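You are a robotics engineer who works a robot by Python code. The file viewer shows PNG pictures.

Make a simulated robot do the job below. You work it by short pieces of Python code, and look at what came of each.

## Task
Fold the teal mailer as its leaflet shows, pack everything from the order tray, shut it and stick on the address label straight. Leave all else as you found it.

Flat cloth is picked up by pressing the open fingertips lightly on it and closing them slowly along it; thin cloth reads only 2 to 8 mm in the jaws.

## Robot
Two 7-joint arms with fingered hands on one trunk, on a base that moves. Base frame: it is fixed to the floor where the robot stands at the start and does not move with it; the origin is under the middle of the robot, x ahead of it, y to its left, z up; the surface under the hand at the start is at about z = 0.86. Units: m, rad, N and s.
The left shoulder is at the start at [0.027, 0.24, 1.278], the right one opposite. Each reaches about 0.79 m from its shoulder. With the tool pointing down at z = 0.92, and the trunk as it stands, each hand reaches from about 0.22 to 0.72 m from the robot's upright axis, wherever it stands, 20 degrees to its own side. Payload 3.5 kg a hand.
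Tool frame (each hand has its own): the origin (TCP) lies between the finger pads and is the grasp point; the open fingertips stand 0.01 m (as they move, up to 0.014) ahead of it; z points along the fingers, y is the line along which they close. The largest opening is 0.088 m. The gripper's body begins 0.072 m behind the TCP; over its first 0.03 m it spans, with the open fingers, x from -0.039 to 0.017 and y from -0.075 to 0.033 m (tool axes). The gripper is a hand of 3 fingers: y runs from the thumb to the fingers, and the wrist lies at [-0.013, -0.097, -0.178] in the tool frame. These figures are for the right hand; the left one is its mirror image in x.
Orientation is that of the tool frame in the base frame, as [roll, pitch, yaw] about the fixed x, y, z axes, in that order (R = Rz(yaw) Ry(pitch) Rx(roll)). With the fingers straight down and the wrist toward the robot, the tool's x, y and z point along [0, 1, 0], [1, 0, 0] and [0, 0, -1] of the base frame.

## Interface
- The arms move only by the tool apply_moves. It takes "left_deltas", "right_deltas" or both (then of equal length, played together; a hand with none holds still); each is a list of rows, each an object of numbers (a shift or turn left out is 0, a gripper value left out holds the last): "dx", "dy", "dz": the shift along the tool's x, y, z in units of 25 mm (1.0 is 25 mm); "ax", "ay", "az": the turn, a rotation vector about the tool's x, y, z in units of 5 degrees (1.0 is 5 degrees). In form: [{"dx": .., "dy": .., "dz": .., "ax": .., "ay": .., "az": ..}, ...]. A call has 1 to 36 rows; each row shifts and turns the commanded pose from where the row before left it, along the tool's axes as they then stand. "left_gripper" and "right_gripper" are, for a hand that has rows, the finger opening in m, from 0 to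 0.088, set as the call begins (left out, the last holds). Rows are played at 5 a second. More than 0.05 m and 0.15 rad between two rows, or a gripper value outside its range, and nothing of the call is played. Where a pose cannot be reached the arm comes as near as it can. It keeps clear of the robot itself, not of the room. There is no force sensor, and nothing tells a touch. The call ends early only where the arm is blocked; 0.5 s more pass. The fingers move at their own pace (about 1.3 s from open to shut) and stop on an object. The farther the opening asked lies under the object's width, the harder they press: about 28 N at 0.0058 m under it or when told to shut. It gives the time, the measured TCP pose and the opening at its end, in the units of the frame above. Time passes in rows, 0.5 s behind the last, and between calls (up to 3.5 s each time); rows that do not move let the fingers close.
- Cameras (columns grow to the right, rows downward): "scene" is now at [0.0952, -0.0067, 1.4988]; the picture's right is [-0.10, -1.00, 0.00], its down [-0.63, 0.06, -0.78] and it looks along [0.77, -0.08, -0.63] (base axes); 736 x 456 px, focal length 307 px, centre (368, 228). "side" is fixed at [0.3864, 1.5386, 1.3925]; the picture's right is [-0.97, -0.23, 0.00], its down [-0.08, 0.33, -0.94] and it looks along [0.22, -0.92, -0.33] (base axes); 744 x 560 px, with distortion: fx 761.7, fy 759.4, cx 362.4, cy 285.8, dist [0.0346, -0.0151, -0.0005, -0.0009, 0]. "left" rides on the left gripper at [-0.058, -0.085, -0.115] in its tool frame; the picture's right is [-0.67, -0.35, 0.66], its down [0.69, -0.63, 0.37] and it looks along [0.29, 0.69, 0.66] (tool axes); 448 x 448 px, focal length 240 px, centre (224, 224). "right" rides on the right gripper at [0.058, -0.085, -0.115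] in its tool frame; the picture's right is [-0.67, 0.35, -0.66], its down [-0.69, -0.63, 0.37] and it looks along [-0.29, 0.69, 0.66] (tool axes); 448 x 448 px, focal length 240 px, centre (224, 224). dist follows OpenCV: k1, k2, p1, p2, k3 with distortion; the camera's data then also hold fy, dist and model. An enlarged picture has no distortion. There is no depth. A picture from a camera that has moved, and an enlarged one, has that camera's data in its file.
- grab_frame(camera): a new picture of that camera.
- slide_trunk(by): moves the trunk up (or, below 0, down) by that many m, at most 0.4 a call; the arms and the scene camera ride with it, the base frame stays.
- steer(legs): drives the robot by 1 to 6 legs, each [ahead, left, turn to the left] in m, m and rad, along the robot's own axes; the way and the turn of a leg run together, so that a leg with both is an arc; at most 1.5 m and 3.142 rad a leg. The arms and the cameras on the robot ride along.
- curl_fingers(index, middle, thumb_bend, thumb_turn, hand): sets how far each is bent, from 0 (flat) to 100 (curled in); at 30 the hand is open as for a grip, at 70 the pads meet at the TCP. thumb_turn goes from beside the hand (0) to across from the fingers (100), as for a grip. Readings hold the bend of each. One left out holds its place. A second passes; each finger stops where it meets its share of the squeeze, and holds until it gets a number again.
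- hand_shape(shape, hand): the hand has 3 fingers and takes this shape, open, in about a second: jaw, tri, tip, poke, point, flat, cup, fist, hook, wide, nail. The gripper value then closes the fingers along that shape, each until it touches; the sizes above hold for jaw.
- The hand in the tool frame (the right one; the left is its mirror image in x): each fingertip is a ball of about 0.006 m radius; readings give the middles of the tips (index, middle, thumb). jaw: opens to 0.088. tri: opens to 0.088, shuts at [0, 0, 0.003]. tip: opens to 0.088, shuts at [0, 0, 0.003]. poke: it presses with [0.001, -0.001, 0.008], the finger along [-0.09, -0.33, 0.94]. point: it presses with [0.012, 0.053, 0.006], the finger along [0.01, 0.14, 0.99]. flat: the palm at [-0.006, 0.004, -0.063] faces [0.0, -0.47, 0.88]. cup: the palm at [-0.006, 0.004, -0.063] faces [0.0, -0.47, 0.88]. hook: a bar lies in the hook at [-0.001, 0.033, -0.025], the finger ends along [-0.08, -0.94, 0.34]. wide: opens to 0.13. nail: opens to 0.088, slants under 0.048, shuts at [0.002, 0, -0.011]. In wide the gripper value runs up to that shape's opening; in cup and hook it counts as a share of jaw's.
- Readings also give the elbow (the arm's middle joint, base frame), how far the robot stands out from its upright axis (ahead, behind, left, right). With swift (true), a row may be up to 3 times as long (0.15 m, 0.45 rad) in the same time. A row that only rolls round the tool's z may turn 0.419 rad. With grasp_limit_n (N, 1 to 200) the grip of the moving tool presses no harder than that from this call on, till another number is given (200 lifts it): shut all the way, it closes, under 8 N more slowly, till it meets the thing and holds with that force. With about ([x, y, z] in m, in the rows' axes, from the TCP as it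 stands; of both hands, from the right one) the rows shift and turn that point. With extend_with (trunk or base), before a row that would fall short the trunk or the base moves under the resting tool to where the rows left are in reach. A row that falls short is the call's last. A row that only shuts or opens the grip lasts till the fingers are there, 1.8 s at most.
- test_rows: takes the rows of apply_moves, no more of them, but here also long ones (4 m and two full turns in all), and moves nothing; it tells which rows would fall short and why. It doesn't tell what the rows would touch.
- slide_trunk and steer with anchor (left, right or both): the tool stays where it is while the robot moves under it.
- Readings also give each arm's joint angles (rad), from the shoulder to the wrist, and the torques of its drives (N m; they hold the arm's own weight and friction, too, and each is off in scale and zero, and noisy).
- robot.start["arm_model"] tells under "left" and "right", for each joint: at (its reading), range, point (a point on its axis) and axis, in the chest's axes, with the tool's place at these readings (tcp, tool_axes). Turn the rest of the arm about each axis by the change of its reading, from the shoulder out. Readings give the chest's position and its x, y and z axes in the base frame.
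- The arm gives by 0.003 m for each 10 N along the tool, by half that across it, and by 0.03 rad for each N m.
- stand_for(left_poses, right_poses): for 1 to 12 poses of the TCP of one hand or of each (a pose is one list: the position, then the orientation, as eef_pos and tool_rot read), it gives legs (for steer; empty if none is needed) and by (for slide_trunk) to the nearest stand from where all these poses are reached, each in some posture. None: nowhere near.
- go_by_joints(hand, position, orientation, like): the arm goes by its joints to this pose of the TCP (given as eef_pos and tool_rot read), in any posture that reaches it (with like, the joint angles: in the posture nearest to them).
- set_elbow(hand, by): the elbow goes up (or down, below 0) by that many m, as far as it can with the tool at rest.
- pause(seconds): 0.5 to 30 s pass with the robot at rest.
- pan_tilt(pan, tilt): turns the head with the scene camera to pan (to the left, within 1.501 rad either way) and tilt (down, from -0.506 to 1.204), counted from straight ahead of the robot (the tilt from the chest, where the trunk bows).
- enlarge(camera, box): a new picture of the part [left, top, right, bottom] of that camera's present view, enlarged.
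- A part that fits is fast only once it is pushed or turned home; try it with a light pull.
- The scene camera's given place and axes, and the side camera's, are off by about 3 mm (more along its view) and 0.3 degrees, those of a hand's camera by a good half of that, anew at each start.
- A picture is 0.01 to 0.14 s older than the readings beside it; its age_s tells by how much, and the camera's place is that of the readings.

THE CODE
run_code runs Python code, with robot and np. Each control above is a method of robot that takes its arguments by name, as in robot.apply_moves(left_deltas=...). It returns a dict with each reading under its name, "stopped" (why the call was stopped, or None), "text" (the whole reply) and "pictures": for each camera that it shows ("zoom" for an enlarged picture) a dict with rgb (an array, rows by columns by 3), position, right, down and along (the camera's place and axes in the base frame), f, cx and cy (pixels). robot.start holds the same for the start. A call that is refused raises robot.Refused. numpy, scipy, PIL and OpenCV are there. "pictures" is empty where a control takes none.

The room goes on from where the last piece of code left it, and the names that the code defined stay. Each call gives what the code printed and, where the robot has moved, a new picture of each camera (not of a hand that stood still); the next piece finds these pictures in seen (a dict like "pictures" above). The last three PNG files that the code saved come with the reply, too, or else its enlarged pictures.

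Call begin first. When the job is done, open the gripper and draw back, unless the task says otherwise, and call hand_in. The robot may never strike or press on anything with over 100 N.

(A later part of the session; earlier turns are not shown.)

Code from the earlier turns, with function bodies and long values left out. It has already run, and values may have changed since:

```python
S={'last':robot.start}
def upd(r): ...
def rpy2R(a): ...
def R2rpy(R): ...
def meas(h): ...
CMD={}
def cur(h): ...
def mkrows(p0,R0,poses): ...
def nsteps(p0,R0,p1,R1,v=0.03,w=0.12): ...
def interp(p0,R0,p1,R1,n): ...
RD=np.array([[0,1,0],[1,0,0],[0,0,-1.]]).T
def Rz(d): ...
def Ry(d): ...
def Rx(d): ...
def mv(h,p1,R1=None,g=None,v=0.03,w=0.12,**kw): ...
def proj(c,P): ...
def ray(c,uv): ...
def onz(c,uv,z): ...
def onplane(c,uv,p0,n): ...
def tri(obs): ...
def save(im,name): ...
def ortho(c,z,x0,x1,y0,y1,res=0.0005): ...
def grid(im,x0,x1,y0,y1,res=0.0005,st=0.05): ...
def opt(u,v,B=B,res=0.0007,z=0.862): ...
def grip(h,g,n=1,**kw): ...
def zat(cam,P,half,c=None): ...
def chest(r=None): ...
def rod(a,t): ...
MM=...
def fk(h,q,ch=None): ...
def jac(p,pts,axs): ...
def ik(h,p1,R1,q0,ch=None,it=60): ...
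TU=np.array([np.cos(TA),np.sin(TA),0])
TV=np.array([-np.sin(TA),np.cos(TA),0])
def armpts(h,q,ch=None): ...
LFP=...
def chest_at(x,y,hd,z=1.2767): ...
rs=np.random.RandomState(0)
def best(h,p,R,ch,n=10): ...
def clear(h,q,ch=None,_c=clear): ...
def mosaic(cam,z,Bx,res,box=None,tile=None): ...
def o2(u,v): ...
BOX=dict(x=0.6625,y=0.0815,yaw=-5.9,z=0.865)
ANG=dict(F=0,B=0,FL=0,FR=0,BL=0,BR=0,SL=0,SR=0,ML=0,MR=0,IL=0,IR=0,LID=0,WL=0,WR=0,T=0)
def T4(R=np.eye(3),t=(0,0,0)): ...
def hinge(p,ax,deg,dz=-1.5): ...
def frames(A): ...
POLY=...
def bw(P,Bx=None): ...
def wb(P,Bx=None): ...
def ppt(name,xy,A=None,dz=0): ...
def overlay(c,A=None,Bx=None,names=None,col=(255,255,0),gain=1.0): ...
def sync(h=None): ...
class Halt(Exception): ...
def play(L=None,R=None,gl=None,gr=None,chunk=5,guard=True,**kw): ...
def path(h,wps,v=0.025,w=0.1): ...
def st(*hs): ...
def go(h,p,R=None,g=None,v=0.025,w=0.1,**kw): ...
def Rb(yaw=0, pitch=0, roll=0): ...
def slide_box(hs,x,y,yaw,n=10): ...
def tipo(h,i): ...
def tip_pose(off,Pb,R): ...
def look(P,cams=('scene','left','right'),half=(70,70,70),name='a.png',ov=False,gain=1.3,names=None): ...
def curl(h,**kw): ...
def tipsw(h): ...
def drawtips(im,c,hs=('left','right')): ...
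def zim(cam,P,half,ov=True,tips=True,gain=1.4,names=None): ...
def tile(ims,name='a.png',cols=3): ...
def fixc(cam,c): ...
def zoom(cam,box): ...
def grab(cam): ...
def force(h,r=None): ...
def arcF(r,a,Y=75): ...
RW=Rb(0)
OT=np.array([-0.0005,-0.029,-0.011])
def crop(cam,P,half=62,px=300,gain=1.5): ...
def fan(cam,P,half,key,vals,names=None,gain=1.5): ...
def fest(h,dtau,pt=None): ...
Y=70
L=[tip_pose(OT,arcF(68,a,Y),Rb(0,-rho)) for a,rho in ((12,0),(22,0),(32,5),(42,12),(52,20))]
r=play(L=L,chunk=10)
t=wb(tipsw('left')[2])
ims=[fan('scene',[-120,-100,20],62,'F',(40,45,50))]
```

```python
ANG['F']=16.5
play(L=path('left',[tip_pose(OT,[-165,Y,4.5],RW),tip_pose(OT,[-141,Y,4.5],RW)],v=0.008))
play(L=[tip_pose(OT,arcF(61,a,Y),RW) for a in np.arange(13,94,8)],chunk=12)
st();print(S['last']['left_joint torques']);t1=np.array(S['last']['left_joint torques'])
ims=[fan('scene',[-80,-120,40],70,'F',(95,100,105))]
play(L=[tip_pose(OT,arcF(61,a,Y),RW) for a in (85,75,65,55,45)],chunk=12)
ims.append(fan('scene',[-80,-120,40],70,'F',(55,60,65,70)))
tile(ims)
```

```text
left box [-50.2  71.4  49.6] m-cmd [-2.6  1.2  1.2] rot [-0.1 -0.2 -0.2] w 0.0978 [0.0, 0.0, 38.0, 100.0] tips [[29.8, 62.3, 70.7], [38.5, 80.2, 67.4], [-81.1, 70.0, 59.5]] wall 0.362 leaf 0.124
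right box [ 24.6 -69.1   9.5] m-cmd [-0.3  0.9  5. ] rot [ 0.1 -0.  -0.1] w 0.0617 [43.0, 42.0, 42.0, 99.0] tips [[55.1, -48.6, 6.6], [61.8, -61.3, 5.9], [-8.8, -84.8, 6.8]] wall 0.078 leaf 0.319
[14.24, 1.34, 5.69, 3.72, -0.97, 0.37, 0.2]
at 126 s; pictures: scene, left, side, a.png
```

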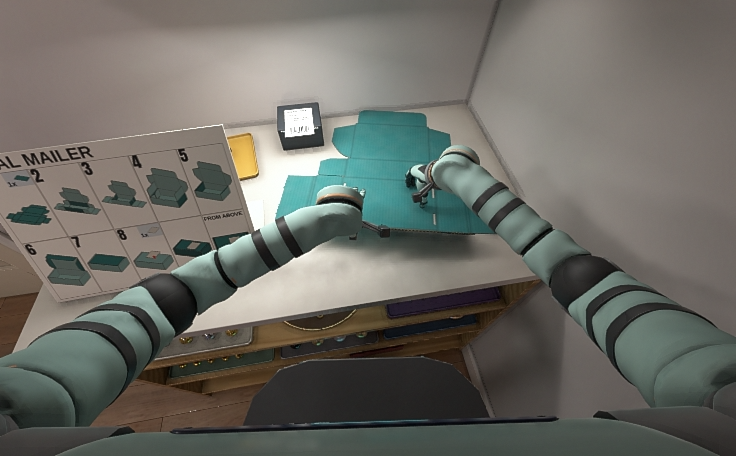

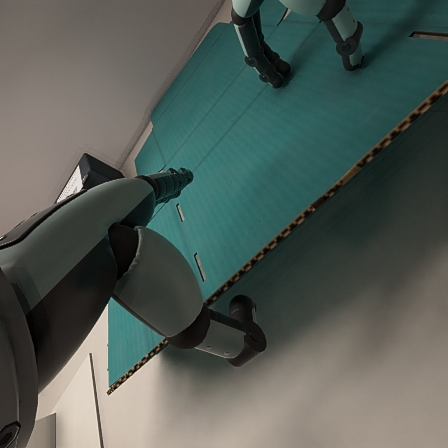

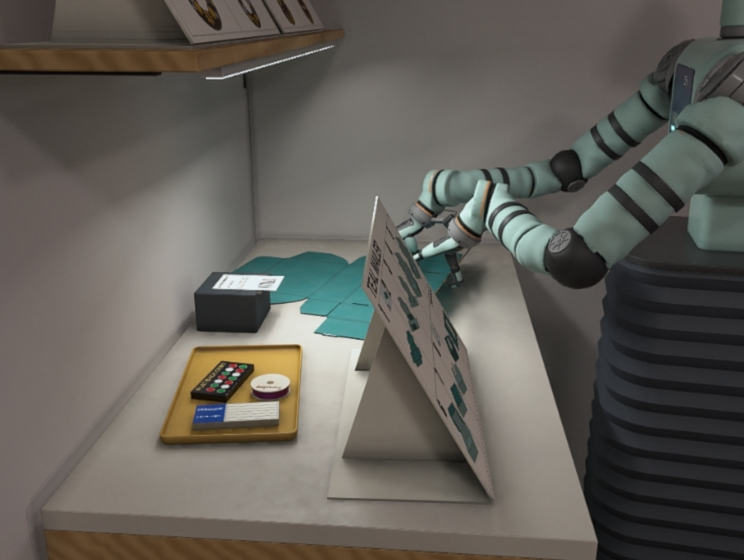

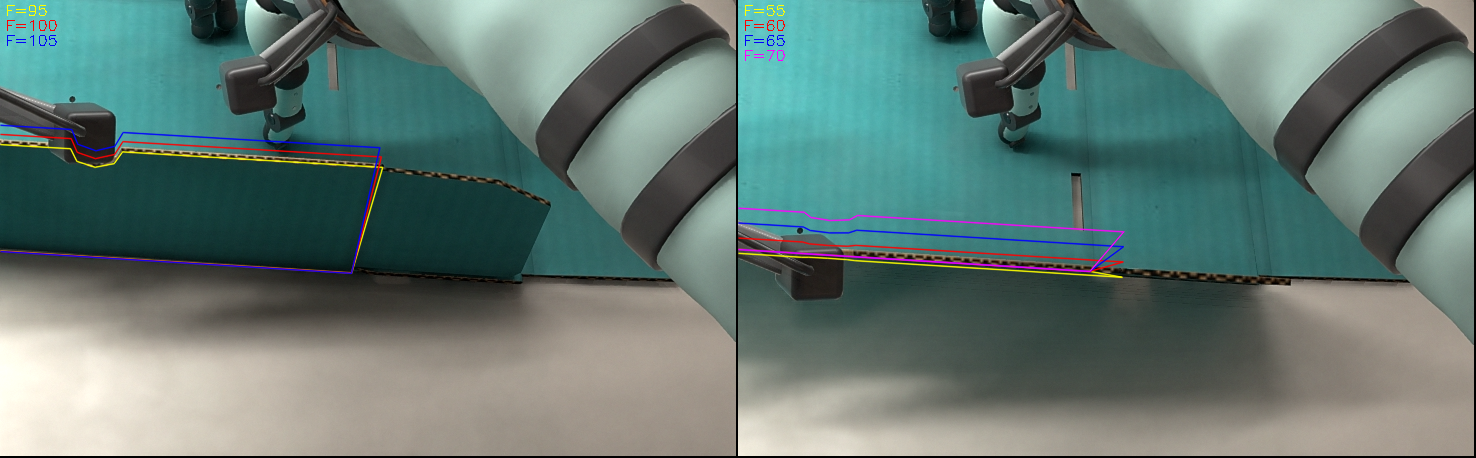

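```python
ANG['F']=57.5
def chain(a,b,L,side,n=7):
    a,b=np.array(a,float),np.array(b,float);c=np.linalg.norm(b-a);s=np.sqrt(max(3*c*(L-c)/8,0))
    d=(b-a)/c;nn=np.array([0,d[2],-d[1]])*side
    return [a+(b-a)*t+nn*4*s*t*(1-t) for t in np.linspace(0,1,n)]
def handsph(h,tips):
    m=1 if h=='right' else -1
    L=[((-0.013*m,-0.097,-0.178),0.05,'wrist'),((-0.011*m,-0.078,-0.14),0.038,'wrist'),((-0.01*m,-0.06,-0.112),0.034,'flange'),((-0.003*m,-0.03,-0.093),0.02,'palm'),((0.058*m,-0.087,-0.117),0.018,'cam'),((0.035*m,-0.08,-0.125),0.012,'cam')]
    for x in (-0.011,0.007): L+=[((x*m,-0.005,-0.082),0.013,'palm'),((x*m,0.015,-0.074),0.012,'palm')]
    for i,x in ((0,0.006),(1,-0.01)):
        ch=chain((x*m,0.028,-0.068),tips[i],0.087,1,9);L+=[(p,0.007,'fing') for p in ch[:-2]]+[(ch[-2],0.0062,'fdist'),(ch[-1],0.006,'tip')]
    ch=chain((0,-0.028,-0.076),tips[2],0.083,-1,8);L+=[(p,r,'thumb') for p,r in zip(ch[:-2],(0.014,0.014,0.012,0.01,0.008,0.008))]+[(ch[-2],0.007,'tdist'),(ch[-1],0.006,'tip')]
    return np.array([l[0] for l in L],float),np.array([l[1] for l in L]),[l[2] for l in L]
def jawtips(g,h='left'):
    m=1 if h=='right' else -1
    return [[0.005*m,g/2+0.006,0.003],[-0.009*m,g/2+0.006,0.003],[0,-g/2-0.006,0.003]]
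def polyd(P2,poly):
    poly=np.array(poly,float);a=poly;b=np.roll(poly,-1,0);ab=b-a
    t=np.clip(((P2[:,None]-a)*ab).sum(2)/(ab*ab).sum(1),0,1);d=np.linalg.norm(P2[:,None]-(a+t[...,None]*ab),axis=2).min(1)
    cr=((a[:,1]>P2[:,None,1])!=(b[:,1]>P2[:,None,1]))&(P2[:,None,0]<ab[:,0]*(P2[:,None,1]-a[:,1])/np.where(ab[:,1]==0,1e-9,ab[:,1])+a[:,0])
    return np.where(cr.sum(1)%2==1,0,d)
def handbox(h,p,R,tips,A=None,Bx=None,skip=('tip',),top=3):
    C,r,nm=handsph(h,tips);W=p+C@R.T;Pb=wb(W,Bx);Fr=frames(A or ANG);out={}
    for n,pl in POLY.items():
        M=np.linalg.inv(Fr[n]);Q=Pb@M[:3,:3].T+M[:3,3]
        d=np.hypot(polyd(Q[:,:2],pl),Q[:,2]+1.5)-1.5-r*1000
        for i in range(len(d)):
            if nm[i] not in skip: out[(n,nm[i])]=min(out.get((n,nm[i]),1e9),d[i])
    dt=(np.hypot(np.maximum(0.4125-W@TU,0),np.maximum(W[:,2]-0.8605,0))-r)*1000
    for i in range(len(dt)):
        if nm[i] not in skip: out[('table',nm[i])]=min(out.get(('table',nm[i]),1e9),dt[i])
    return [(k[0]+':'+k[1],int(round(v))) for k,v in sorted(out.items(),key=lambda kv:kv[1])[:top]]
def ikpath(h,poses,ch,n=12,q0=None):
    res=[]
    for k in range(n):
        q=np.clip(np.array(q0 if q0 is not None else S['last'][h+'_joint angles'])+(rs.randn(7)*0.6 if k else 0),MM[h]['rng'][:,0],MM[h]['rng'][:,1]);qs=[];ok=True
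        for p,R in poses:
            q,e=ik(h,p,R,q,ch,it=40)
            if e>1.5e-3: ok=False;break
            qs.append(q)
        if not ok: continue
        cs=[clear(h,q,ch) for q in qs];c={k:min(x[k] for x in cs) for k in cs[0]}
        mg=min(np.minimum(q-MM[h]['rng'][:,0],MM[h]['rng'][:,1]-q).min() for q in qs)
        res.append((round(min(c['wall'],c['leaf'],c['tab']+0.03,mg/3),3),c,round(mg,2),qs[0].round(2),qs[-1].round(2)))
    return max(res,key=lambda o:o[0]) if res else None
def tf(u,v): return (TU*u+TV*v)[:2]
def backpose(th,thh,Bx,roll=60,r=58,Yp=116,lift=0):
    t=np.radians(th);P=[79.7+r*np.cos(t),Yp,-1.5+r*np.sin(t)+lift]
    return bw(P,Bx),Rz(Bx['yaw'])@Ry(-(thh-90))@Rx(-roll)@RD
for yaw,uc,vc in ((8,0.51,-0.04),(20,0.53,-0.04),(30,0.54,-0.04)):
    x,y=tf(uc,vc);Bx=dict(x=x,y=y,yaw=yaw,z=0.8635)
    seq=[(20,45),(45,55),(70,72),(95,90),(115,103),(136,115)]
    poses=[backpose(a,b,Bx) for a,b in seq]
    if yaw==8:
        for (a,b),(p,R) in zip(seq,poses): print(a,handbox('left',p,R,jawtips(0.003),dict(ANG,B=a),Bx,top=4))
    for u0,v0,hd,zc in ((0.05,0.12,0,1.2767),(0.1,0.12,0,1.2767),(0.1,0.15,-8,1.2),(0.05,0.1,5,1.2)):
        xx,yy=tf(u0,v0);print(yaw,(u0,v0,hd,zc),ikpath('left',poses,chest_at(xx,yy,hd,zc),n=8))
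```

```text
20 [('table:fing', -7), ('table:fdist', -2), ('BL:tdist', 5), ('B:tdist', 6)]
45 [('BL:tdist', 5), ('B:tdist', 6), ('WL:palm', 8), ('B:fdist', 9)]
70 [('BL:tdist', 5), ('B:tdist', 5), ('BL:thumb', 9), ('B:fdist', 10)]
95 [('BL:tdist', 5), ('B:tdist', 5), ('BL:thumb', 8), ('WL:tdist', 10)]
115 [('BL:tdist', 4), ('B:tdist', 4), ('BL:thumb', 7), ('WL:tdist', 8)]
136 [('BL:tdist', 3), ('B:tdist', 3), ('BL:thumb', 5), ('WL:tdist', 6)]
8 (0.05, 0.12, 0, 1.2767) None
8 (0.1, 0.12, 0, 1.2767) (0.008, {'wall': 0.42, 'leaf': 0.008, 'shelf': 0.304, 'back': 0.335, 'tab': 0.015}, np.float64(0.1), array([ 0.7 , -0.11,  0.38,  0.9 ,  0.97, -1.54,  1.15]), array([-0.05, -0.23, -0.02,  1.56,  1.45, -0.72, -0.46]))
8 (0.1, 0.15, -8, 1.2) (0.005, {'wall': 0.42, 'leaf': 0.005, 'shelf': 0.304, 'back': 0.335, 'tab': 0.015}, np.float64(0.15), array([ 0.61, -0.11,  0.36,  1.33,  1.08, -1.84,  1.52]), array([-0.11, -0.11, -0.16,  1.9 ,  0.95, -0.6 ,  0.16]))
8 (0.05, 0.1, 5, 1.2) (0.008, {'wall': 0.42, 'leaf': 0.008, 'shelf': 0.304, 'back': 0.335, 'tab': 0.015}, np.float64(0.25), array([ 1.  ,  0.02,  0.22,  0.59,  1.16, -1.51,  1.19]), array([ 0.17, -0.11, -0.1 ,  1.62,  1.22, -0.74,  0.01]))
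20 (0.05, 0.12, 0, 1.2767) (-0.006, {'wall': 0.425, 'leaf': -0.006, 'shelf': 0.32, 'back': 0.349, 'tab': 0.015}, np.float64(0.5), array([ 0.73,  0.26, -0.39,  0.85,  1.43, -1.05,  1.38]), array([ 0.1 ,  0.1 , -0.42,  1.49, -0.14, -0.05,  1.2 ]))
20 (0.1, 0.12, 0, 1.2767) (-0.006, {'wall': 0.425, 'leaf': -0.006, 'shelf': 0.32, 'back': 0.349, 'tab': 0.015}, np.float64(0.49), array([ 0.54,  0.31, -0.41,  1.19,  1.31, -1.1 ,  1.59]), array([-0.06,  0.09, -0.45,  1.64, -0.25, -0.07,  1.24]))
20 (0.1, 0.15, -8, 1.2) (-0.006, {'wall': 0.425, 'leaf': -0.006, 'shelf': 0.32, 'back': 0.349, 'tab': 0.015}, np.float64(0.5), array([ 0.45,  0.39, -0.28,  1.55,  1.25, -1.34,  1.95]), array([-0.07,  0.18, -0.5 ,  1.95, -0.42, -0.46,  1.68]))
20 (0.05, 0.1, 5, 1.2) (-0.006, {'wall': 0.425, 'leaf': -0.006, 'shelf': 0.32, 'back': 0.349, 'tab': 0.015}, np.float64(0.6), array([ 0.79,  0.26, -0.33,  1.02,  1.41, -1.29,  1.59]), array([ 0.18,  0.2 , -0.5 ,  1.72,  0.08, -0.34,  1.25]))
30 (0.05, 0.12, 0, 1.2767) (0.016, {'wall': 0.426, 'leaf': 0.016, 'shelf': 0.334, 'back': 0.371, 'tab': 0.015}, np.float64(0.27), array([ 0.55,  0.3 , -0.38,  1.15,  1.18, -1.01,  1.71]), array([-0.03, -0.13, -0.3 ,  1.53, -0.86, -0.07,  1.67]))
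30 (0.1, 0.12, 0, 1.2767) (0.016, {'wall': 0.426, 'leaf': 0.016, 'shelf': 0.334, 'back': 0.371, 'tab': 0.015}, np.float64(0.25), array([ 0.4 ,  0.32, -0.39,  1.41,  1.09, -1.07,  1.85]), array([-0.2 , -0.15, -0.36,  1.66, -0.99, -0.05,  1.73]))
30 (0.1, 0.15, -8, 1.2) (0.016, {'wall': 0.426, 'leaf': 0.016, 'shelf': 0.334, 'back': 0.371, 'tab': 0.015}, np.float64(0.44), array([ 0.33,  0.36, -0.25,  1.74,  1.06, -1.36,  2.17]), array([-0.03,  0.23, -0.68,  1.97, -0.78, -0.8 ,  2.22]))
30 (0.05, 0.1, 5, 1.2) (0.016, {'wall': 0.426, 'leaf': 0.016, 'shelf': 0.334, 'back': 0.371, 'tab': 0.015}, np.float64(0.52), array([ 0.63,  0.27, -0.31,  1.3 ,  1.22, -1.28,  1.86]), array([ 0.1 ,  0.12, -0.54,  1.78, -0.45, -0.47,  1.74]))
at 126 s; pictures: none, as the robot has not moved
```

```python
from scipy.optimize import minimize
def hb_min(h,p,R,tips,A,Bx,Fi=None,wl=0.3):
    C,r,nm=handsph(h,tips);W=p+C@R.T;Pb=wb(W,Bx);Fi=Fi or {n:np.linalg.inv(M) for n,M in frames(A).items()}
    keep=np.array([n!='tip' for n in nm]);keep[-1]=True
    bonus=np.array([7 if n=='fdist' else 0 for n in nm])
    ds=[]
    for n,pl in POLY.items():
        M=Fi[n];Q=Pb@M[:3,:3].T+M[:3,3]
        ds.append((np.hypot(polyd(Q[:,:2],pl),Q[:,2]+1.5)-1.5-r*1000+bonus)[keep])
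    ds.append(((np.hypot(np.maximum(0.4125-W@TU,0),np.maximum(W[:,2]-0.8605,0))-r)*1000)[keep])
    ds.append(wl*1000*(np.linalg.norm(W[:3,None]-LFP[None],axis=2).min(1)-r[:3]))
    d=np.concatenate(ds);return -3*np.log(np.exp(-np.clip(d,-60,200)/3).sum()),d.min()
def backtip(th,r=60,Yp=112):
    t=np.radians(th);return np.array([79.7+r*np.cos(t)+7.5*np.sin(t),Yp,-1.5+r*np.sin(t)-7.5*np.cos(t)])
def bpose(th,x,Bx,tips,r=60,Yp=112):
    R=Rz(Bx['yaw'])@Ry(-(x[0]-90))@Rz(x[2])@Rx(-x[1])@Rz(x[3] if len(x)>3 else 0)@RD
    off=(np.array(tips[0])+np.array(tips[1]))/2
    return bw(backtip(th,r,Yp),Bx)-R@off,R
x,y=tf(0.475,-0.04);Bx=dict(x=x,y=y,yaw=10,z=0.8635)
for g in (0.03,0.06):
  tips=jawtips(g)
  x0=np.array([50,60,0.])
  for th in (25,45,70,95,115,136):
    A=dict(ANG,B=th);Fi={n:np.linalg.inv(M) for n,M in frames(A).items()}
    f=lambda x:-hb_min('left',*bpose(th,x,Bx,tips),tips,A,Bx,Fi)[0]
    o=minimize(f,x0,method='Nelder-Mead',options=dict(initial_simplex=x0+np.vstack([np.zeros(3),12*np.eye(3)]),maxfev=120,xatol=1,fatol=0.05))
    x0=o.x;p,R=bpose(th,o.x,Bx,tips)
    W=p+R@[0.013,-0.097,-0.178]
    print(g,th,o.x.round(0),handbox('left',p,R,tips,A,Bx,top=5),'wrist',wb(W,Bx).round(0),'leaf',(np.linalg.norm(W-LFP,axis=1).min()-0.05).round(3))
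    x0=x0+[18,0,0]
```

```text
0.03 25 [33. 61. 17.] [('table:fing', 5), ('WL:fing', 6), ('BL:fdist', 6), ('B:fdist', 7), ('WL:fdist', 7)] wrist [114. 234. 194.] leaf 0.066
0.03 45 [43. 65.  1.] [('BL:fdist', 9), ('B:fdist', 10), ('BL:palm', 10), ('WL:palm', 10), ('WL:fdist', 10)] wrist [ 93. 280. 168.] leaf 0.035
0.03 70 [59. 65. -9.] [('BL:fdist', 10), ('B:fdist', 10), ('LID:fdist', 12), ('WL:fdist', 13), ('BL:palm', 14)] wrist [ 63. 297. 155.] leaf 0.044
0.03 95 [ 84.  65. -17.] [('B:fdist', 11), ('BL:fdist', 11), ('LID:fdist', 13), ('WL:fdist', 13), ('BL:palm', 18)] wrist [ 26. 308. 132.] leaf 0.06
0.03 115 [104.  65. -20.] [('B:fdist', 12), ('BL:fdist', 12), ('LID:fdist', 13), ('WL:fdist', 13), ('BL:palm', 20)] wrist [ -5. 311. 108.] leaf 0.075
0.03 136 [121.  65. -22.] [('B:fdist', 11), ('BL:fdist', 12), ('LID:fdist', 13), ('WL:fdist', 14), ('WL:thumb', 19)] wrist [-33. 312.  78.] leaf 0.084
0.06 25 [26. 62.  8.] [('table:fing', 5), ('WL:fing', 6), ('BL:fdist', 6), ('B:fdist', 7), ('BL:fing', 7)] wrist [138. 258. 188.] leaf 0.034
0.06 45 [43. 65. -4.] [('BL:fdist', 8), ('B:fdist', 8), ('WL:fdist', 9), ('LID:fdist', 9), ('BL:fing', 11)] wrist [ 93. 290. 168.] leaf 0.03
0.06 70 [ 57.  65. -13.] [('BL:fdist', 9), ('B:fdist', 9), ('LID:fdist', 12), ('WL:fdist', 12), ('BL:palm', 13)] wrist [ 65. 305. 159.] leaf 0.041
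0.06 95 [ 76.  62. -22.] [('BL:fdist', 10), ('B:fdist', 10), ('LID:fdist', 13), ('WL:fdist', 13), ('WL:palm', 19)] wrist [ 41. 314. 148.] leaf 0.054
0.06 115 [ 94.  59. -30.] [('B:fdist', 11), ('BL:fdist', 12), ('LID:fdist', 13), ('WL:fdist', 13), ('BL:fing', 21)] wrist [ 22. 318. 137.] leaf 0.064
0.06 136 [108.  53. -44.] [('B:fdist', 12), ('BL:fdist', 13), ('LID:fdist', 13), ('WL:fdist', 14), ('B:fing', 22)] wrist [ 21. 313. 145.] leaf 0.07
at 126 s; pictures: none, as the robot has not moved
```

```python
play(L=path('left',[tip_pose(OT,[-150,Y,50],RW),tip_pose(OT,[-150,100,95],RW)]),R=path('right',[(bw([25,-75,50]),None),(bw([-40,-90,110]),Rb(10))]),chunk=3)
upd(robot.hand_shape(shape='jaw',hand='left'))
def wallF(r,a,Y): return np.array(arcF(r,a,Y))
RP=Rb(0,32)
play(L=path('left',[(bw(wallF(95,57.5,100)),RP)]),R=path('right',[(bw(wallF(95,57.5,-100)),RP)]),gl=0.04,gr=0.04,chunk=3)
st()
play(L=path('left',[(bw(wallF(54,57.5,100)),RP)]),R=path('right',[(bw(wallF(54,57.5,-100)),RP)]),chunk=3)
st();print(S['last']['text'])
```

```text
left box [-132.9  101.4   80.5] m-cmd [-2.   1.6  1.9] rot [-0.2  0.1 -0.2] w 0.0392 [52.0, 52.0, 53.0, 100.0] tips [[-108.5, 95.7, 91.2], [-109.6, 110.3, 91.8], [-154.9, 102.2, 63.8]] wall 0.423 leaf 0.16
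right box [-131.1  -99.    79.6] m-cmd [-0.3  1.   1. ] rot [ 0.  -0.3  0. ] w 0.0384 [52.0, 52.0, 53.0, 100.0] tips [[-106.8, -94.3, 91.1], [-107.6, -107.9, 90.1], [-152.1, -98.6, 62.2]] wall 0.049 leaf 0.316
left box [-110.6  101.2   45.4] m-cmd [-1.7  1.4  1.4] rot [-0.2  0.  -0.2] w 0.0392 [52.0, 52.0, 53.0, 100.0] tips [[-86.1, 95.5, 56.1], [-87.3, 110.1, 56.7], [-132.6, 102.0, 28.7]] wall 0.418 leaf 0.148
right box [-109.   -99.1   45.9] m-cmd [-0.2  0.9  1.9] rot [ 0.  -0.3  0. ] w 0.0384 [52.0, 52.0, 53.0, 100.0] tips [[-84.7, -94.4, 57.4], [-85.5, -108.0, 56.4], [-129.9, -98.7, 28.5]] wall 0.047 leaf 0.303
time: 133.1
left_eef_pos: [0.5586, 0.1938, 0.9089]
left_tool_rot: [2.583, 0.004, 1.465]
left_width: 0.0392
left_shape: jaw
left_bend: [52.0, 52.0, 53.0, 100.0]
left_fingertips: [[-0.0056, 0.0264, 0.0039], [0.009, 0.0258, 0.0027], [0.0008, -0.0275, 0.0025]]
left_joint angles: [0.517, 0.485, -1.147, 1.822, -0.159, -1.389, 1.836]
left_joint torques: [7.48, 1.74, 4.01, 3.65, -0.43, -0.18, 0.06]
left_elbow: [0.2769, 0.4921, 1.0383]
right_eef_pos: [0.5396, -0.0056, 0.9094]
right_tool_rot: [2.578, -0.001, 1.468]
right_width: 0.0384
right_shape: jaw
right_bend: [52.0, 52.0, 53.0, 100.0]
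right_fingertips: [[0.0047, 0.0267, 0.0033], [-0.0089, 0.0255, 0.0037], [0.0004, -0.027, 0.0035]]
right_joint angles: [0.161, 0.525, -0.806, 1.979, -0.298, -1.311, 1.642]
right_joint torques: [4.88, 2.61, 1.24, 4.1, -0.46, -0.01, 0.03]
right_elbow: [0.1813, -0.2222, 1.0132]
left joints allow a turn about the tool's z of: [3.84, -1.047]
right joints allow a turn about the tool's z of: [1.047, -2.443]
trunk travel left (down, up): [-0.352, 0.102]
robot x, y, heading: [0.0947, 0.1481, -0.002]
stands out: [0.498, 0.256, 0.406, 0.445]
chest position: [0.079, 0.1484, 1.2785]
chest axes: [[0.9995, -0.0002, -0.0311], [0.0003, 1.0, 0.0003], [0.0311, -0.0004, 0.9995]]
head pan, tilt: [-0.028, 0.951]
at 133 s; pictures: scene, right, left, side
```

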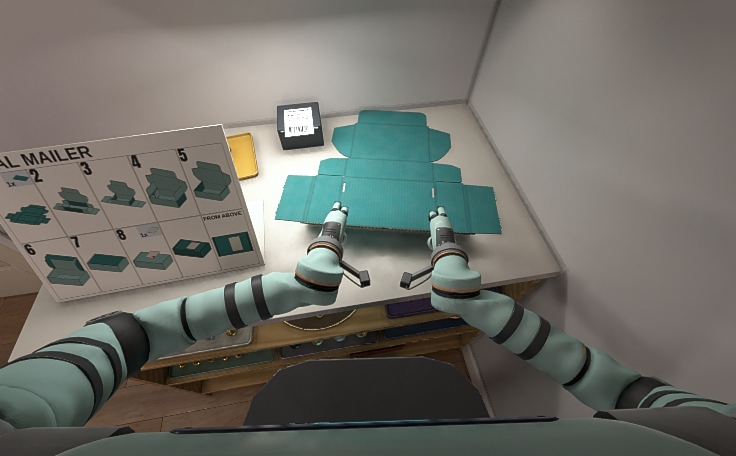

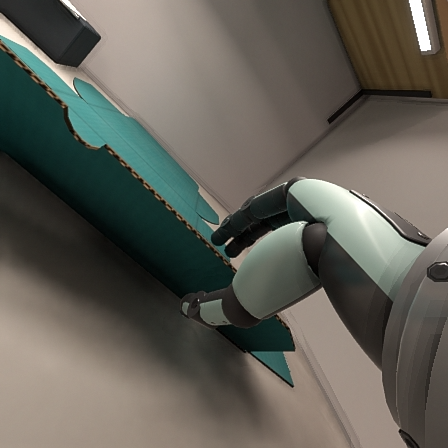

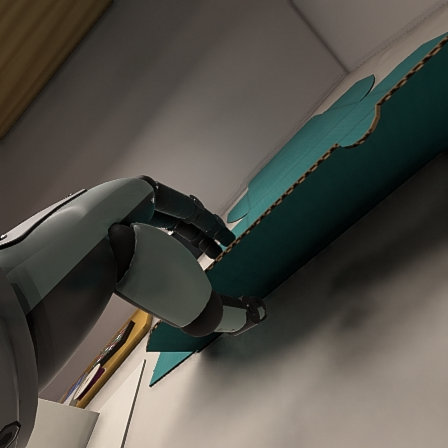

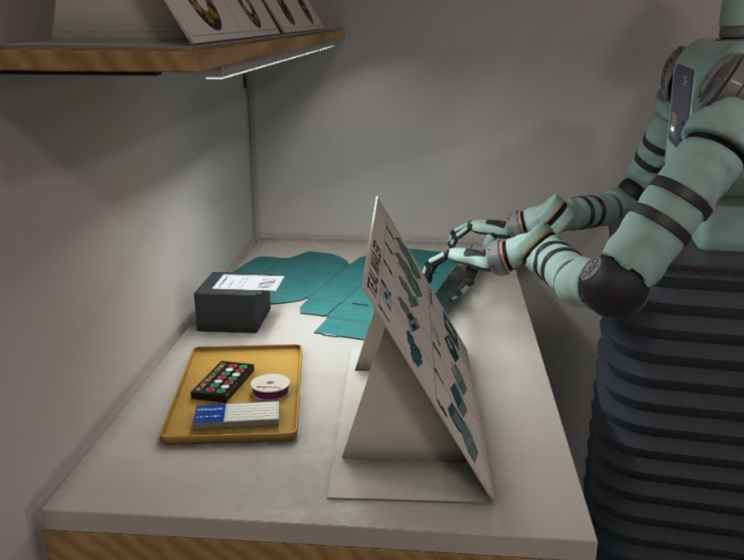

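```python
def steer(legs,**kw):
    r=upd(robot.steer(legs=legs,**kw));sync();print('robot',r['robot x, y, heading']);return r
steer([[-0.08,0,0]],anchor='both');st()
play(L=[CMD['left']]*4,R=[CMD['right']]*4,gl=0.0,gr=0.0,grasp_limit_n=15)
st()
slide_box(['left','right'],0.60,0.055,3,n=10)
st()
tile([zim('scene',bw([60,0,0]),170)])
```

```text
robot [0.0174, 0.1456, 0.002]
left box [-111.1  101.3   45.3] m-cmd [0. 0. 0.] rot [0. 0. 0.] w 0.0392 [52.0, 52.0, 53.0, 100.0] tips [[-86.6, 95.7, 56.0], [-87.8, 110.3, 56.6], [-133.1, 102.1, 28.6]] wall 0.418 leaf 0.147
right box [-108.8  -99.    45.7] m-cmd [0. 0. 0.] rot [0. 0. 0.] w 0.0384 [52.0, 52.0, 53.0, 100.0] tips [[-84.5, -94.3, 57.2], [-85.3, -107.9, 56.2], [-129.8, -98.6, 28.3]] wall 0.068 leaf 0.303
left box [-111.5  100.7   46.3] m-cmd [-0.5 -0.6  1. ] rot [-0.1 -0.1  0.1] w 0.0 [70.0, 71.0, 68.0, 100.0] tips [[-108.9, 94.6, 44.5], [-108.9, 109.4, 45.3], [-118.2, 100.5, 39.6]] wall 0.418 leaf 0.148
right box [-108.9  -99.4   45.5] m-cmd [-0.1 -0.4 -0.2] rot [-0.  -0.1 -0.1] w 0.0 [70.0, 71.0, 68.0, 100.0] tips [[-106.8, -94.7, 43.5], [-104.8, -108.1, 45.1], [-114.5, -99.9, 38.6]] wall 0.068 leaf 0.303
right {'wall': 0.014, 'leaf': 0.364, 'shelf': 0.452, 'back': 0.51, 'tab': 0.079}
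Traceback (most recent call last):
  File "code39", line 7, in <module>
    slide_box(['left','right'],0.60,0.055,3,n=10)
    ~~~~~~~~~^^^^^^^^^^^^^^^^^^^^^^^^^^^^^^^^^^^^
  File "code18", line 11, in slide_box
    return play(L=P.get('left'),R=P.get('right'),chunk=4)
  File "code16", line 70, in play
    if min(c['wall'],c['leaf'],c['shelf'],c['back'])<S.get('margin',0.035): print(h,c);raise Halt('clearance')
                                                                                       ^^^^^^^^^^^^^^^^^^^^^^^
Halt: clearance
at 140 s; pictures: scene, right, left, side
```

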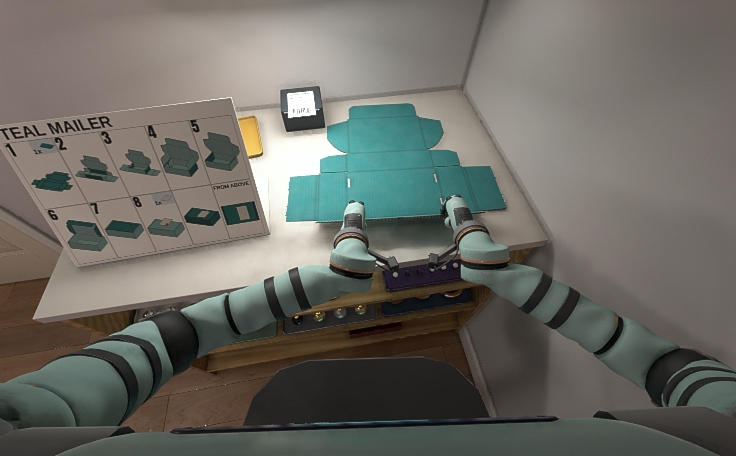

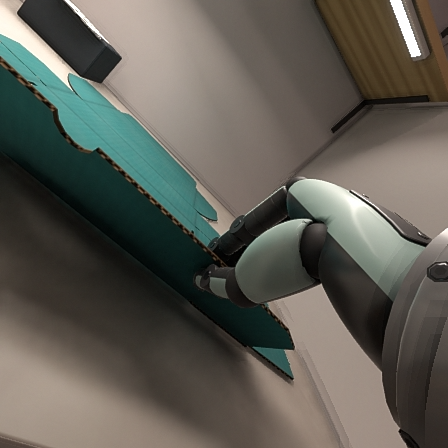

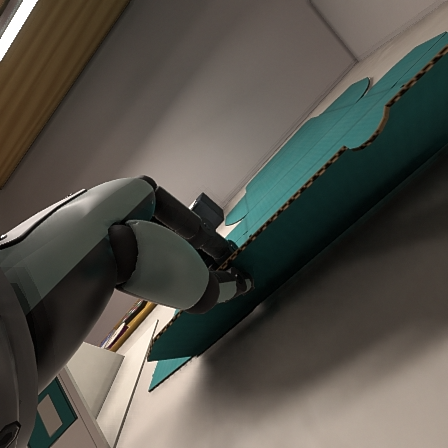

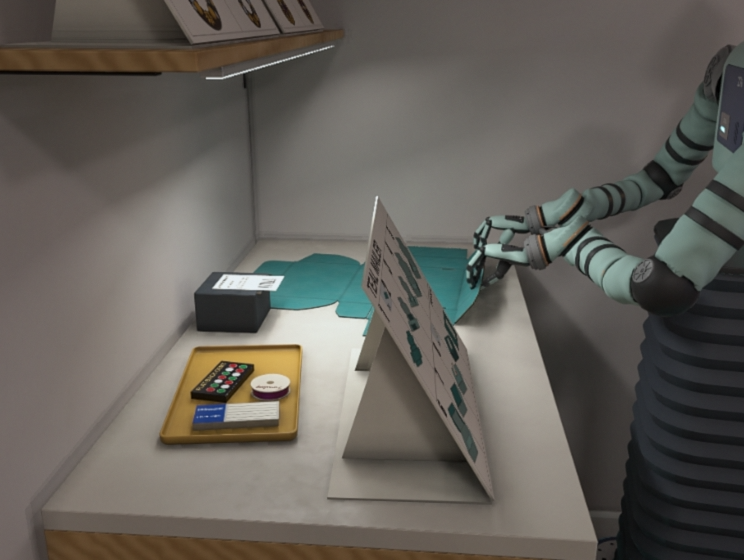

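```python
BOX.update(x=0.6582+(0.6-0.6582)*0.8,y=0.0818+(0.055-0.0818)*0.8,yaw=-5.9+8.9*0.8)
print(S['last']['right_elbow'],S['last']['right_joint angles'])
r=upd(robot.set_elbow(hand='right',by=-0.04));print(r['text'])
st()
```

```text
[0.1285, -0.263, 1.0434] [0.257, 0.686, -0.77, 1.887, -0.206, -1.035, 1.58]
time: 140.9
left_eef_pos: [0.4987, 0.1605, 0.9095]
left_tool_rot: [2.584, 0.003, 1.592]
left_width: 0.0
left_shape: jaw
left_bend: [70.0, 71.0, 68.0, 100.0]
left_fingertips: [[-0.0061, 0.0013, 0.003], [0.0087, 0.0017, 0.0022], [-0.0019, -0.0088, 0.0013]]
left_joint angles: [0.536, 0.281, -1.089, 1.646, -0.168, -1.504, 1.855]
left_joint torques: [8.32, -0.8, 3.07, 2.91, -0.27, -0.12, 0.01]
left_elbow: [0.2041, 0.4327, 1.0273]
right_eef_pos: [0.5047, -0.0412, 0.9103]
right_tool_rot: [2.585, -0.003, 1.591]
right_width: 0.0
right_shape: jaw
right_bend: [71.0, 71.0, 68.0, 100.0]
right_fingertips: [[0.0046, 0.0027, 0.0033], [-0.0087, 0.0032, 0.0025], [0.0003, -0.0087, 0.0012]]
right_joint angles: [0.117, 0.494, -0.539, 1.874, -0.202, -0.897, 1.234]
right_joint torques: [5.74, 2.72, 1.34, 4.01, -0.46, 0.37, 0.04]
right_elbow: [0.0928, -0.2179, 1.0083]
trunk travel left (down, up): [-0.353, 0.102]
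robot x, y, heading: [0.0176, 0.1456, 0.002]
stands out: [0.508, 0.248, 0.348, 0.443]
chest position: [-0.0024, 0.1479, 1.2777]
chest axes: [[0.9995, -0.0002, -0.0301], [0.0002, 1.0, 0.0003], [0.0301, -0.0004, 0.9995]]
head pan, tilt: [-0.028, 0.951]
left box [-110.8  102.5   46. ] m-cmd [0.3 1.2 0.7] rot [ 0.  -0.1  0.1] w 0.0 [70.0, 71.0, 68.0, 100.0] tips [[-108.1, 96.4, 44.2], [-108.2, 111.2, 45.0], [-117.6, 100.6, 40.2]] wall 0.375 leaf 0.2
right box [-109.1  -99.3   46.8] m-cmd [-0.3 -0.3  1.1] rot [ 0.1  0.4 -0.1] w 0.0 [71.0, 71.0, 68.0, 100.0] tips [[-105.0, -94.7, 45.4], [-105.0, -108.0, 46.3], [-115.8, -98.9, 41.2]] wall 0.062 leaf 0.364
at 141 s; pictures: scene, side
```

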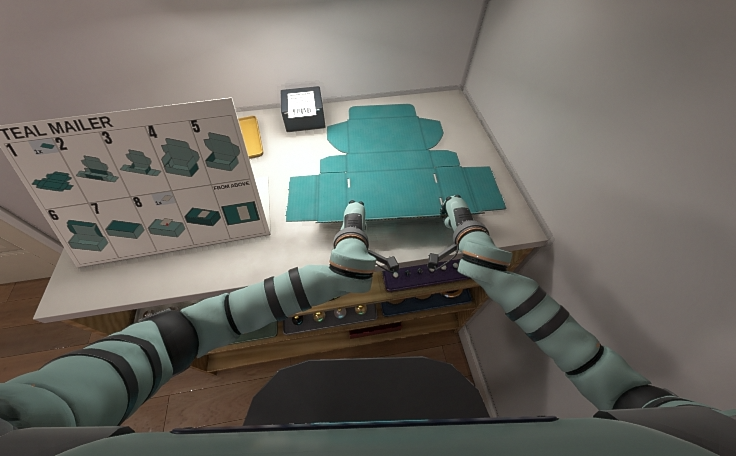

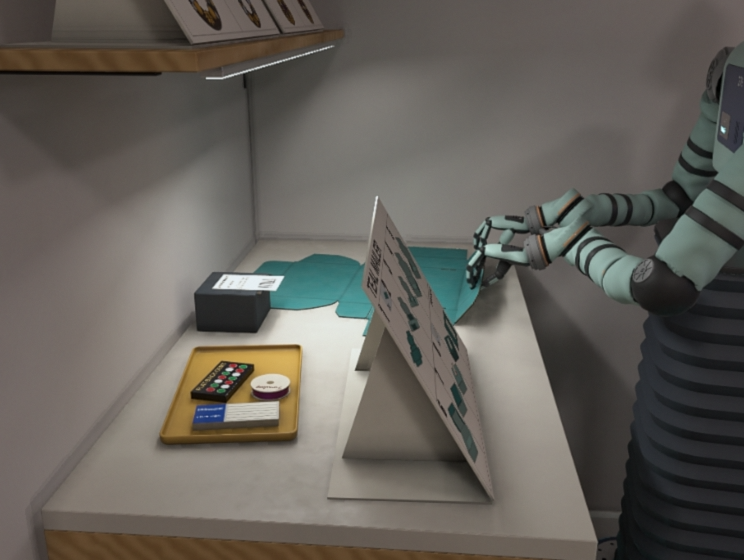

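```python
def care():
    for k in range(3):
        c=clear('right',S['last']['right_joint angles'])
        if c['wall']>=S.get('wallm',0.05): break
        q=np.array(S['last']['right_joint angles']);pts=fk('right',q)[2]
        if pts[3]@TV+0.354-0.06>c['wall']+0.01: break   # not the elbow
        upd(robot.set_elbow(hand='right',by=-0.025))
        c2=clear('right',S['last']['right_joint angles']);print('elbow',c['wall'],'->',c2['wall'])
        if c2['wall']<c['wall']+0.004: break
def play(L=None,R=None,gl=None,gr=None,chunk=4,guard=True,**kw):
    n=max(len(L or []),len(R or []))
    P={h:(list(p)+[p[-1]]*(n-len(p))) for h,p in (('left',L),('right',R)) if p}
    g={'left':gl,'right':gr}
    for i in range(0,n,chunk):
        a={}
        for h in P:
            a[h+'_deltas']=mkrows(*CMD[h],P[h][i:i+chunk])
            if i==0 and g[h] is not None: a[h+'_gripper']=g[h]
        r=upd(robot.apply_moves(**a,**kw))
        for h in P: CMD[h]=(np.array(P[h][i:i+chunk][-1][0],float),P[h][i:i+chunk][-1][1])
        odd=[l for l in r['text'].split('\n') if 'out of reach' in l or 'short' in l or 'commanded' in l or 'not played' in l]
        if r['stopped'] or odd:
            print(odd,'rows',i,'of',n)
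            for h in P:
                if r['stopped'] or any(h in l for l in odd): sync(h)
            raise Halt('stopped/short')
        if guard:
            if 'right' in P: care()
            for h in P:
                c=clear(h,S['last'][h+'_joint angles'])
                if min(c['wall'],c['leaf'],c['shelf'],c['back'])<S.get('margin',0.02): print(h,c,'rows',i,'of',n);raise Halt('clearance')
    return S['last']
def boxfromhands(pb):
    pl,pr=CMD['left'][0],CMD['right'][0];d=pl-pr;db=np.array(pb['left'])-np.array(pb['right'])
    BOX['yaw']=float(np.degrees(np.arctan2(d[1],d[0])-np.arctan2(db[1],db[0])))
    c=(pl+pr)/2-Rz(BOX['yaw'])@((np.array(pb['left'])+np.array(pb['right']))/2000);BOX.update(x=float(c[0]),y=float(c[1]))
PB={h:wb(CMD[h][0]) for h in CMD}
steer([[-0.135,-0.012,0]]);boxfromhands(PB);print(BOX);st()
tile([zim('scene',bw([60,0,0]),170)])
```

```text
robot [-0.1151, 0.1374, -0.005]
{'x': 0.47839751472009207, 'y': 0.048452242016721325, 'yaw': 1.3580597613110807, 'z': 0.8635}
left box [-111.1  102.    43.9] m-cmd [0. 0. 0.] rot [0. 0. 0.] w 0.0 [70.0, 71.0, 68.0, 100.0] tips [[-108.5, 95.9, 42.0], [-108.4, 110.7, 42.9], [-118.3, 102.6, 38.2]] wall 0.38 leaf 0.251
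right box [-108.8  -99.7   44.2] m-cmd [0. 0. 0.] rot [0. 0. 0.] w 0.0 [71.0, 71.0, 68.0, 100.0] tips [[-104.7, -95.1, 42.8], [-104.8, -108.4, 43.8], [-115.5, -99.4, 38.6]] wall 0.067 leaf 0.431
at 143 s; pictures: scene, right, left, side, a.png
```

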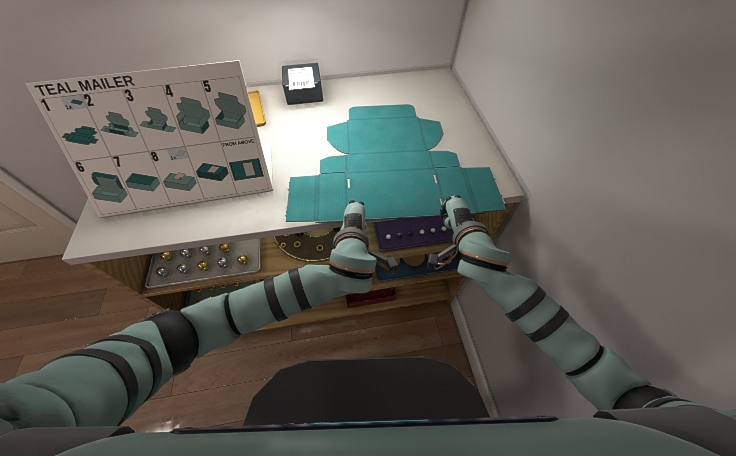

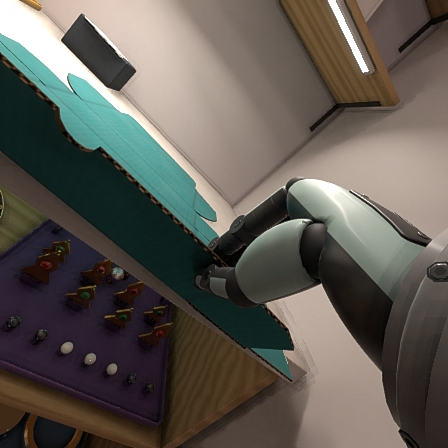

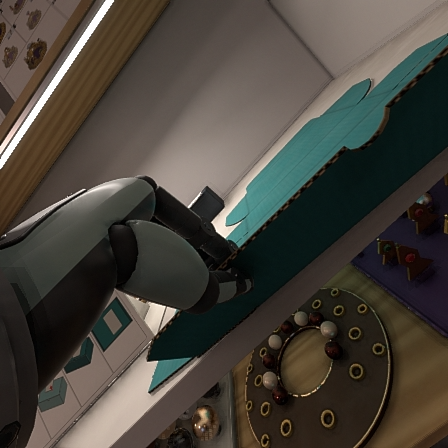

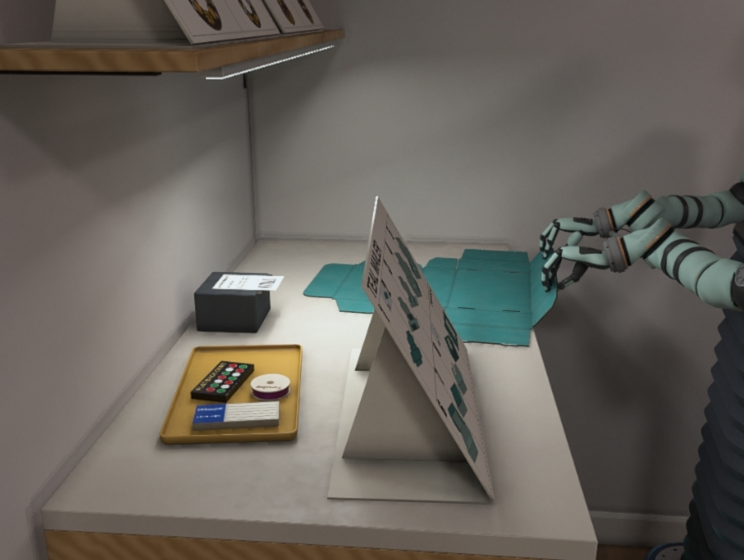

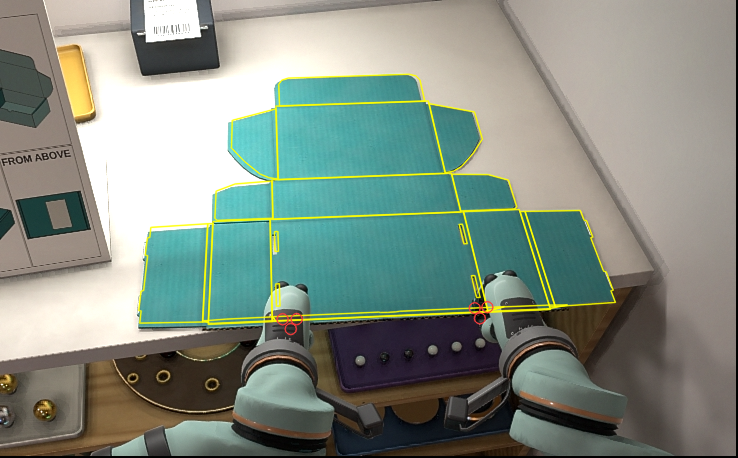

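```python
def slide_box(hs,x,y,yaw,n=10,chunk=2):
    B0=dict(BOX);pb={h:(wb(CMD[h][0]),Rz(-BOX['yaw'])@CMD[h][1]) for h in hs}
    for k0 in range(0,n,chunk):
        P={h:[] for h in hs}
        for k in range(k0+1,min(n,k0+chunk)+1):
            t=k/n;Bk=dict(B0,x=B0['x']+(x-B0['x'])*t,y=B0['y']+(y-B0['y'])*t,yaw=B0['yaw']+(yaw-B0['yaw'])*t)
            for h in hs: P[h].append((bw(pb[h][0],Bk),Rz(Bk['yaw'])@pb[h][1]))
        BOX.update(Bk);play(L=P.get('left'),R=P.get('right'),chunk=chunk)
slide_box(['left','right'],0.476,0.036,9.5,n=8)
st()
tile([zim('scene',bw([60,0,0]),170),zim('side',bw([20,0,0]),110)])
```

```text
elbow 0.044 -> 0.076
elbow 0.048 -> 0.092
left box [-113.8  102.    46.6] m-cmd [-2.7 -0.5  2.7] rot [ 0.1 -0.4  0.1] w 0.0 [70.0, 71.0, 68.0, 100.0] tips [[-111.2, 95.9, 44.8], [-111.2, 110.7, 45.6], [-121.0, 102.5, 40.8]] wall 0.337 leaf 0.28
right box [-114.1  -97.6   47.4] m-cmd [-5.6  1.2  3.2] rot [ 0.3 -0.2 -0.2] w 0.0 [71.0, 71.0, 69.0, 100.0] tips [[-111.3, -93.3, 45.1], [-109.9, -107.1, 47.1], [-119.9, -96.4, 41.3]] wall 0.092 leaf 0.45
at 148 s; pictures: scene, right, left, side, a.png
```

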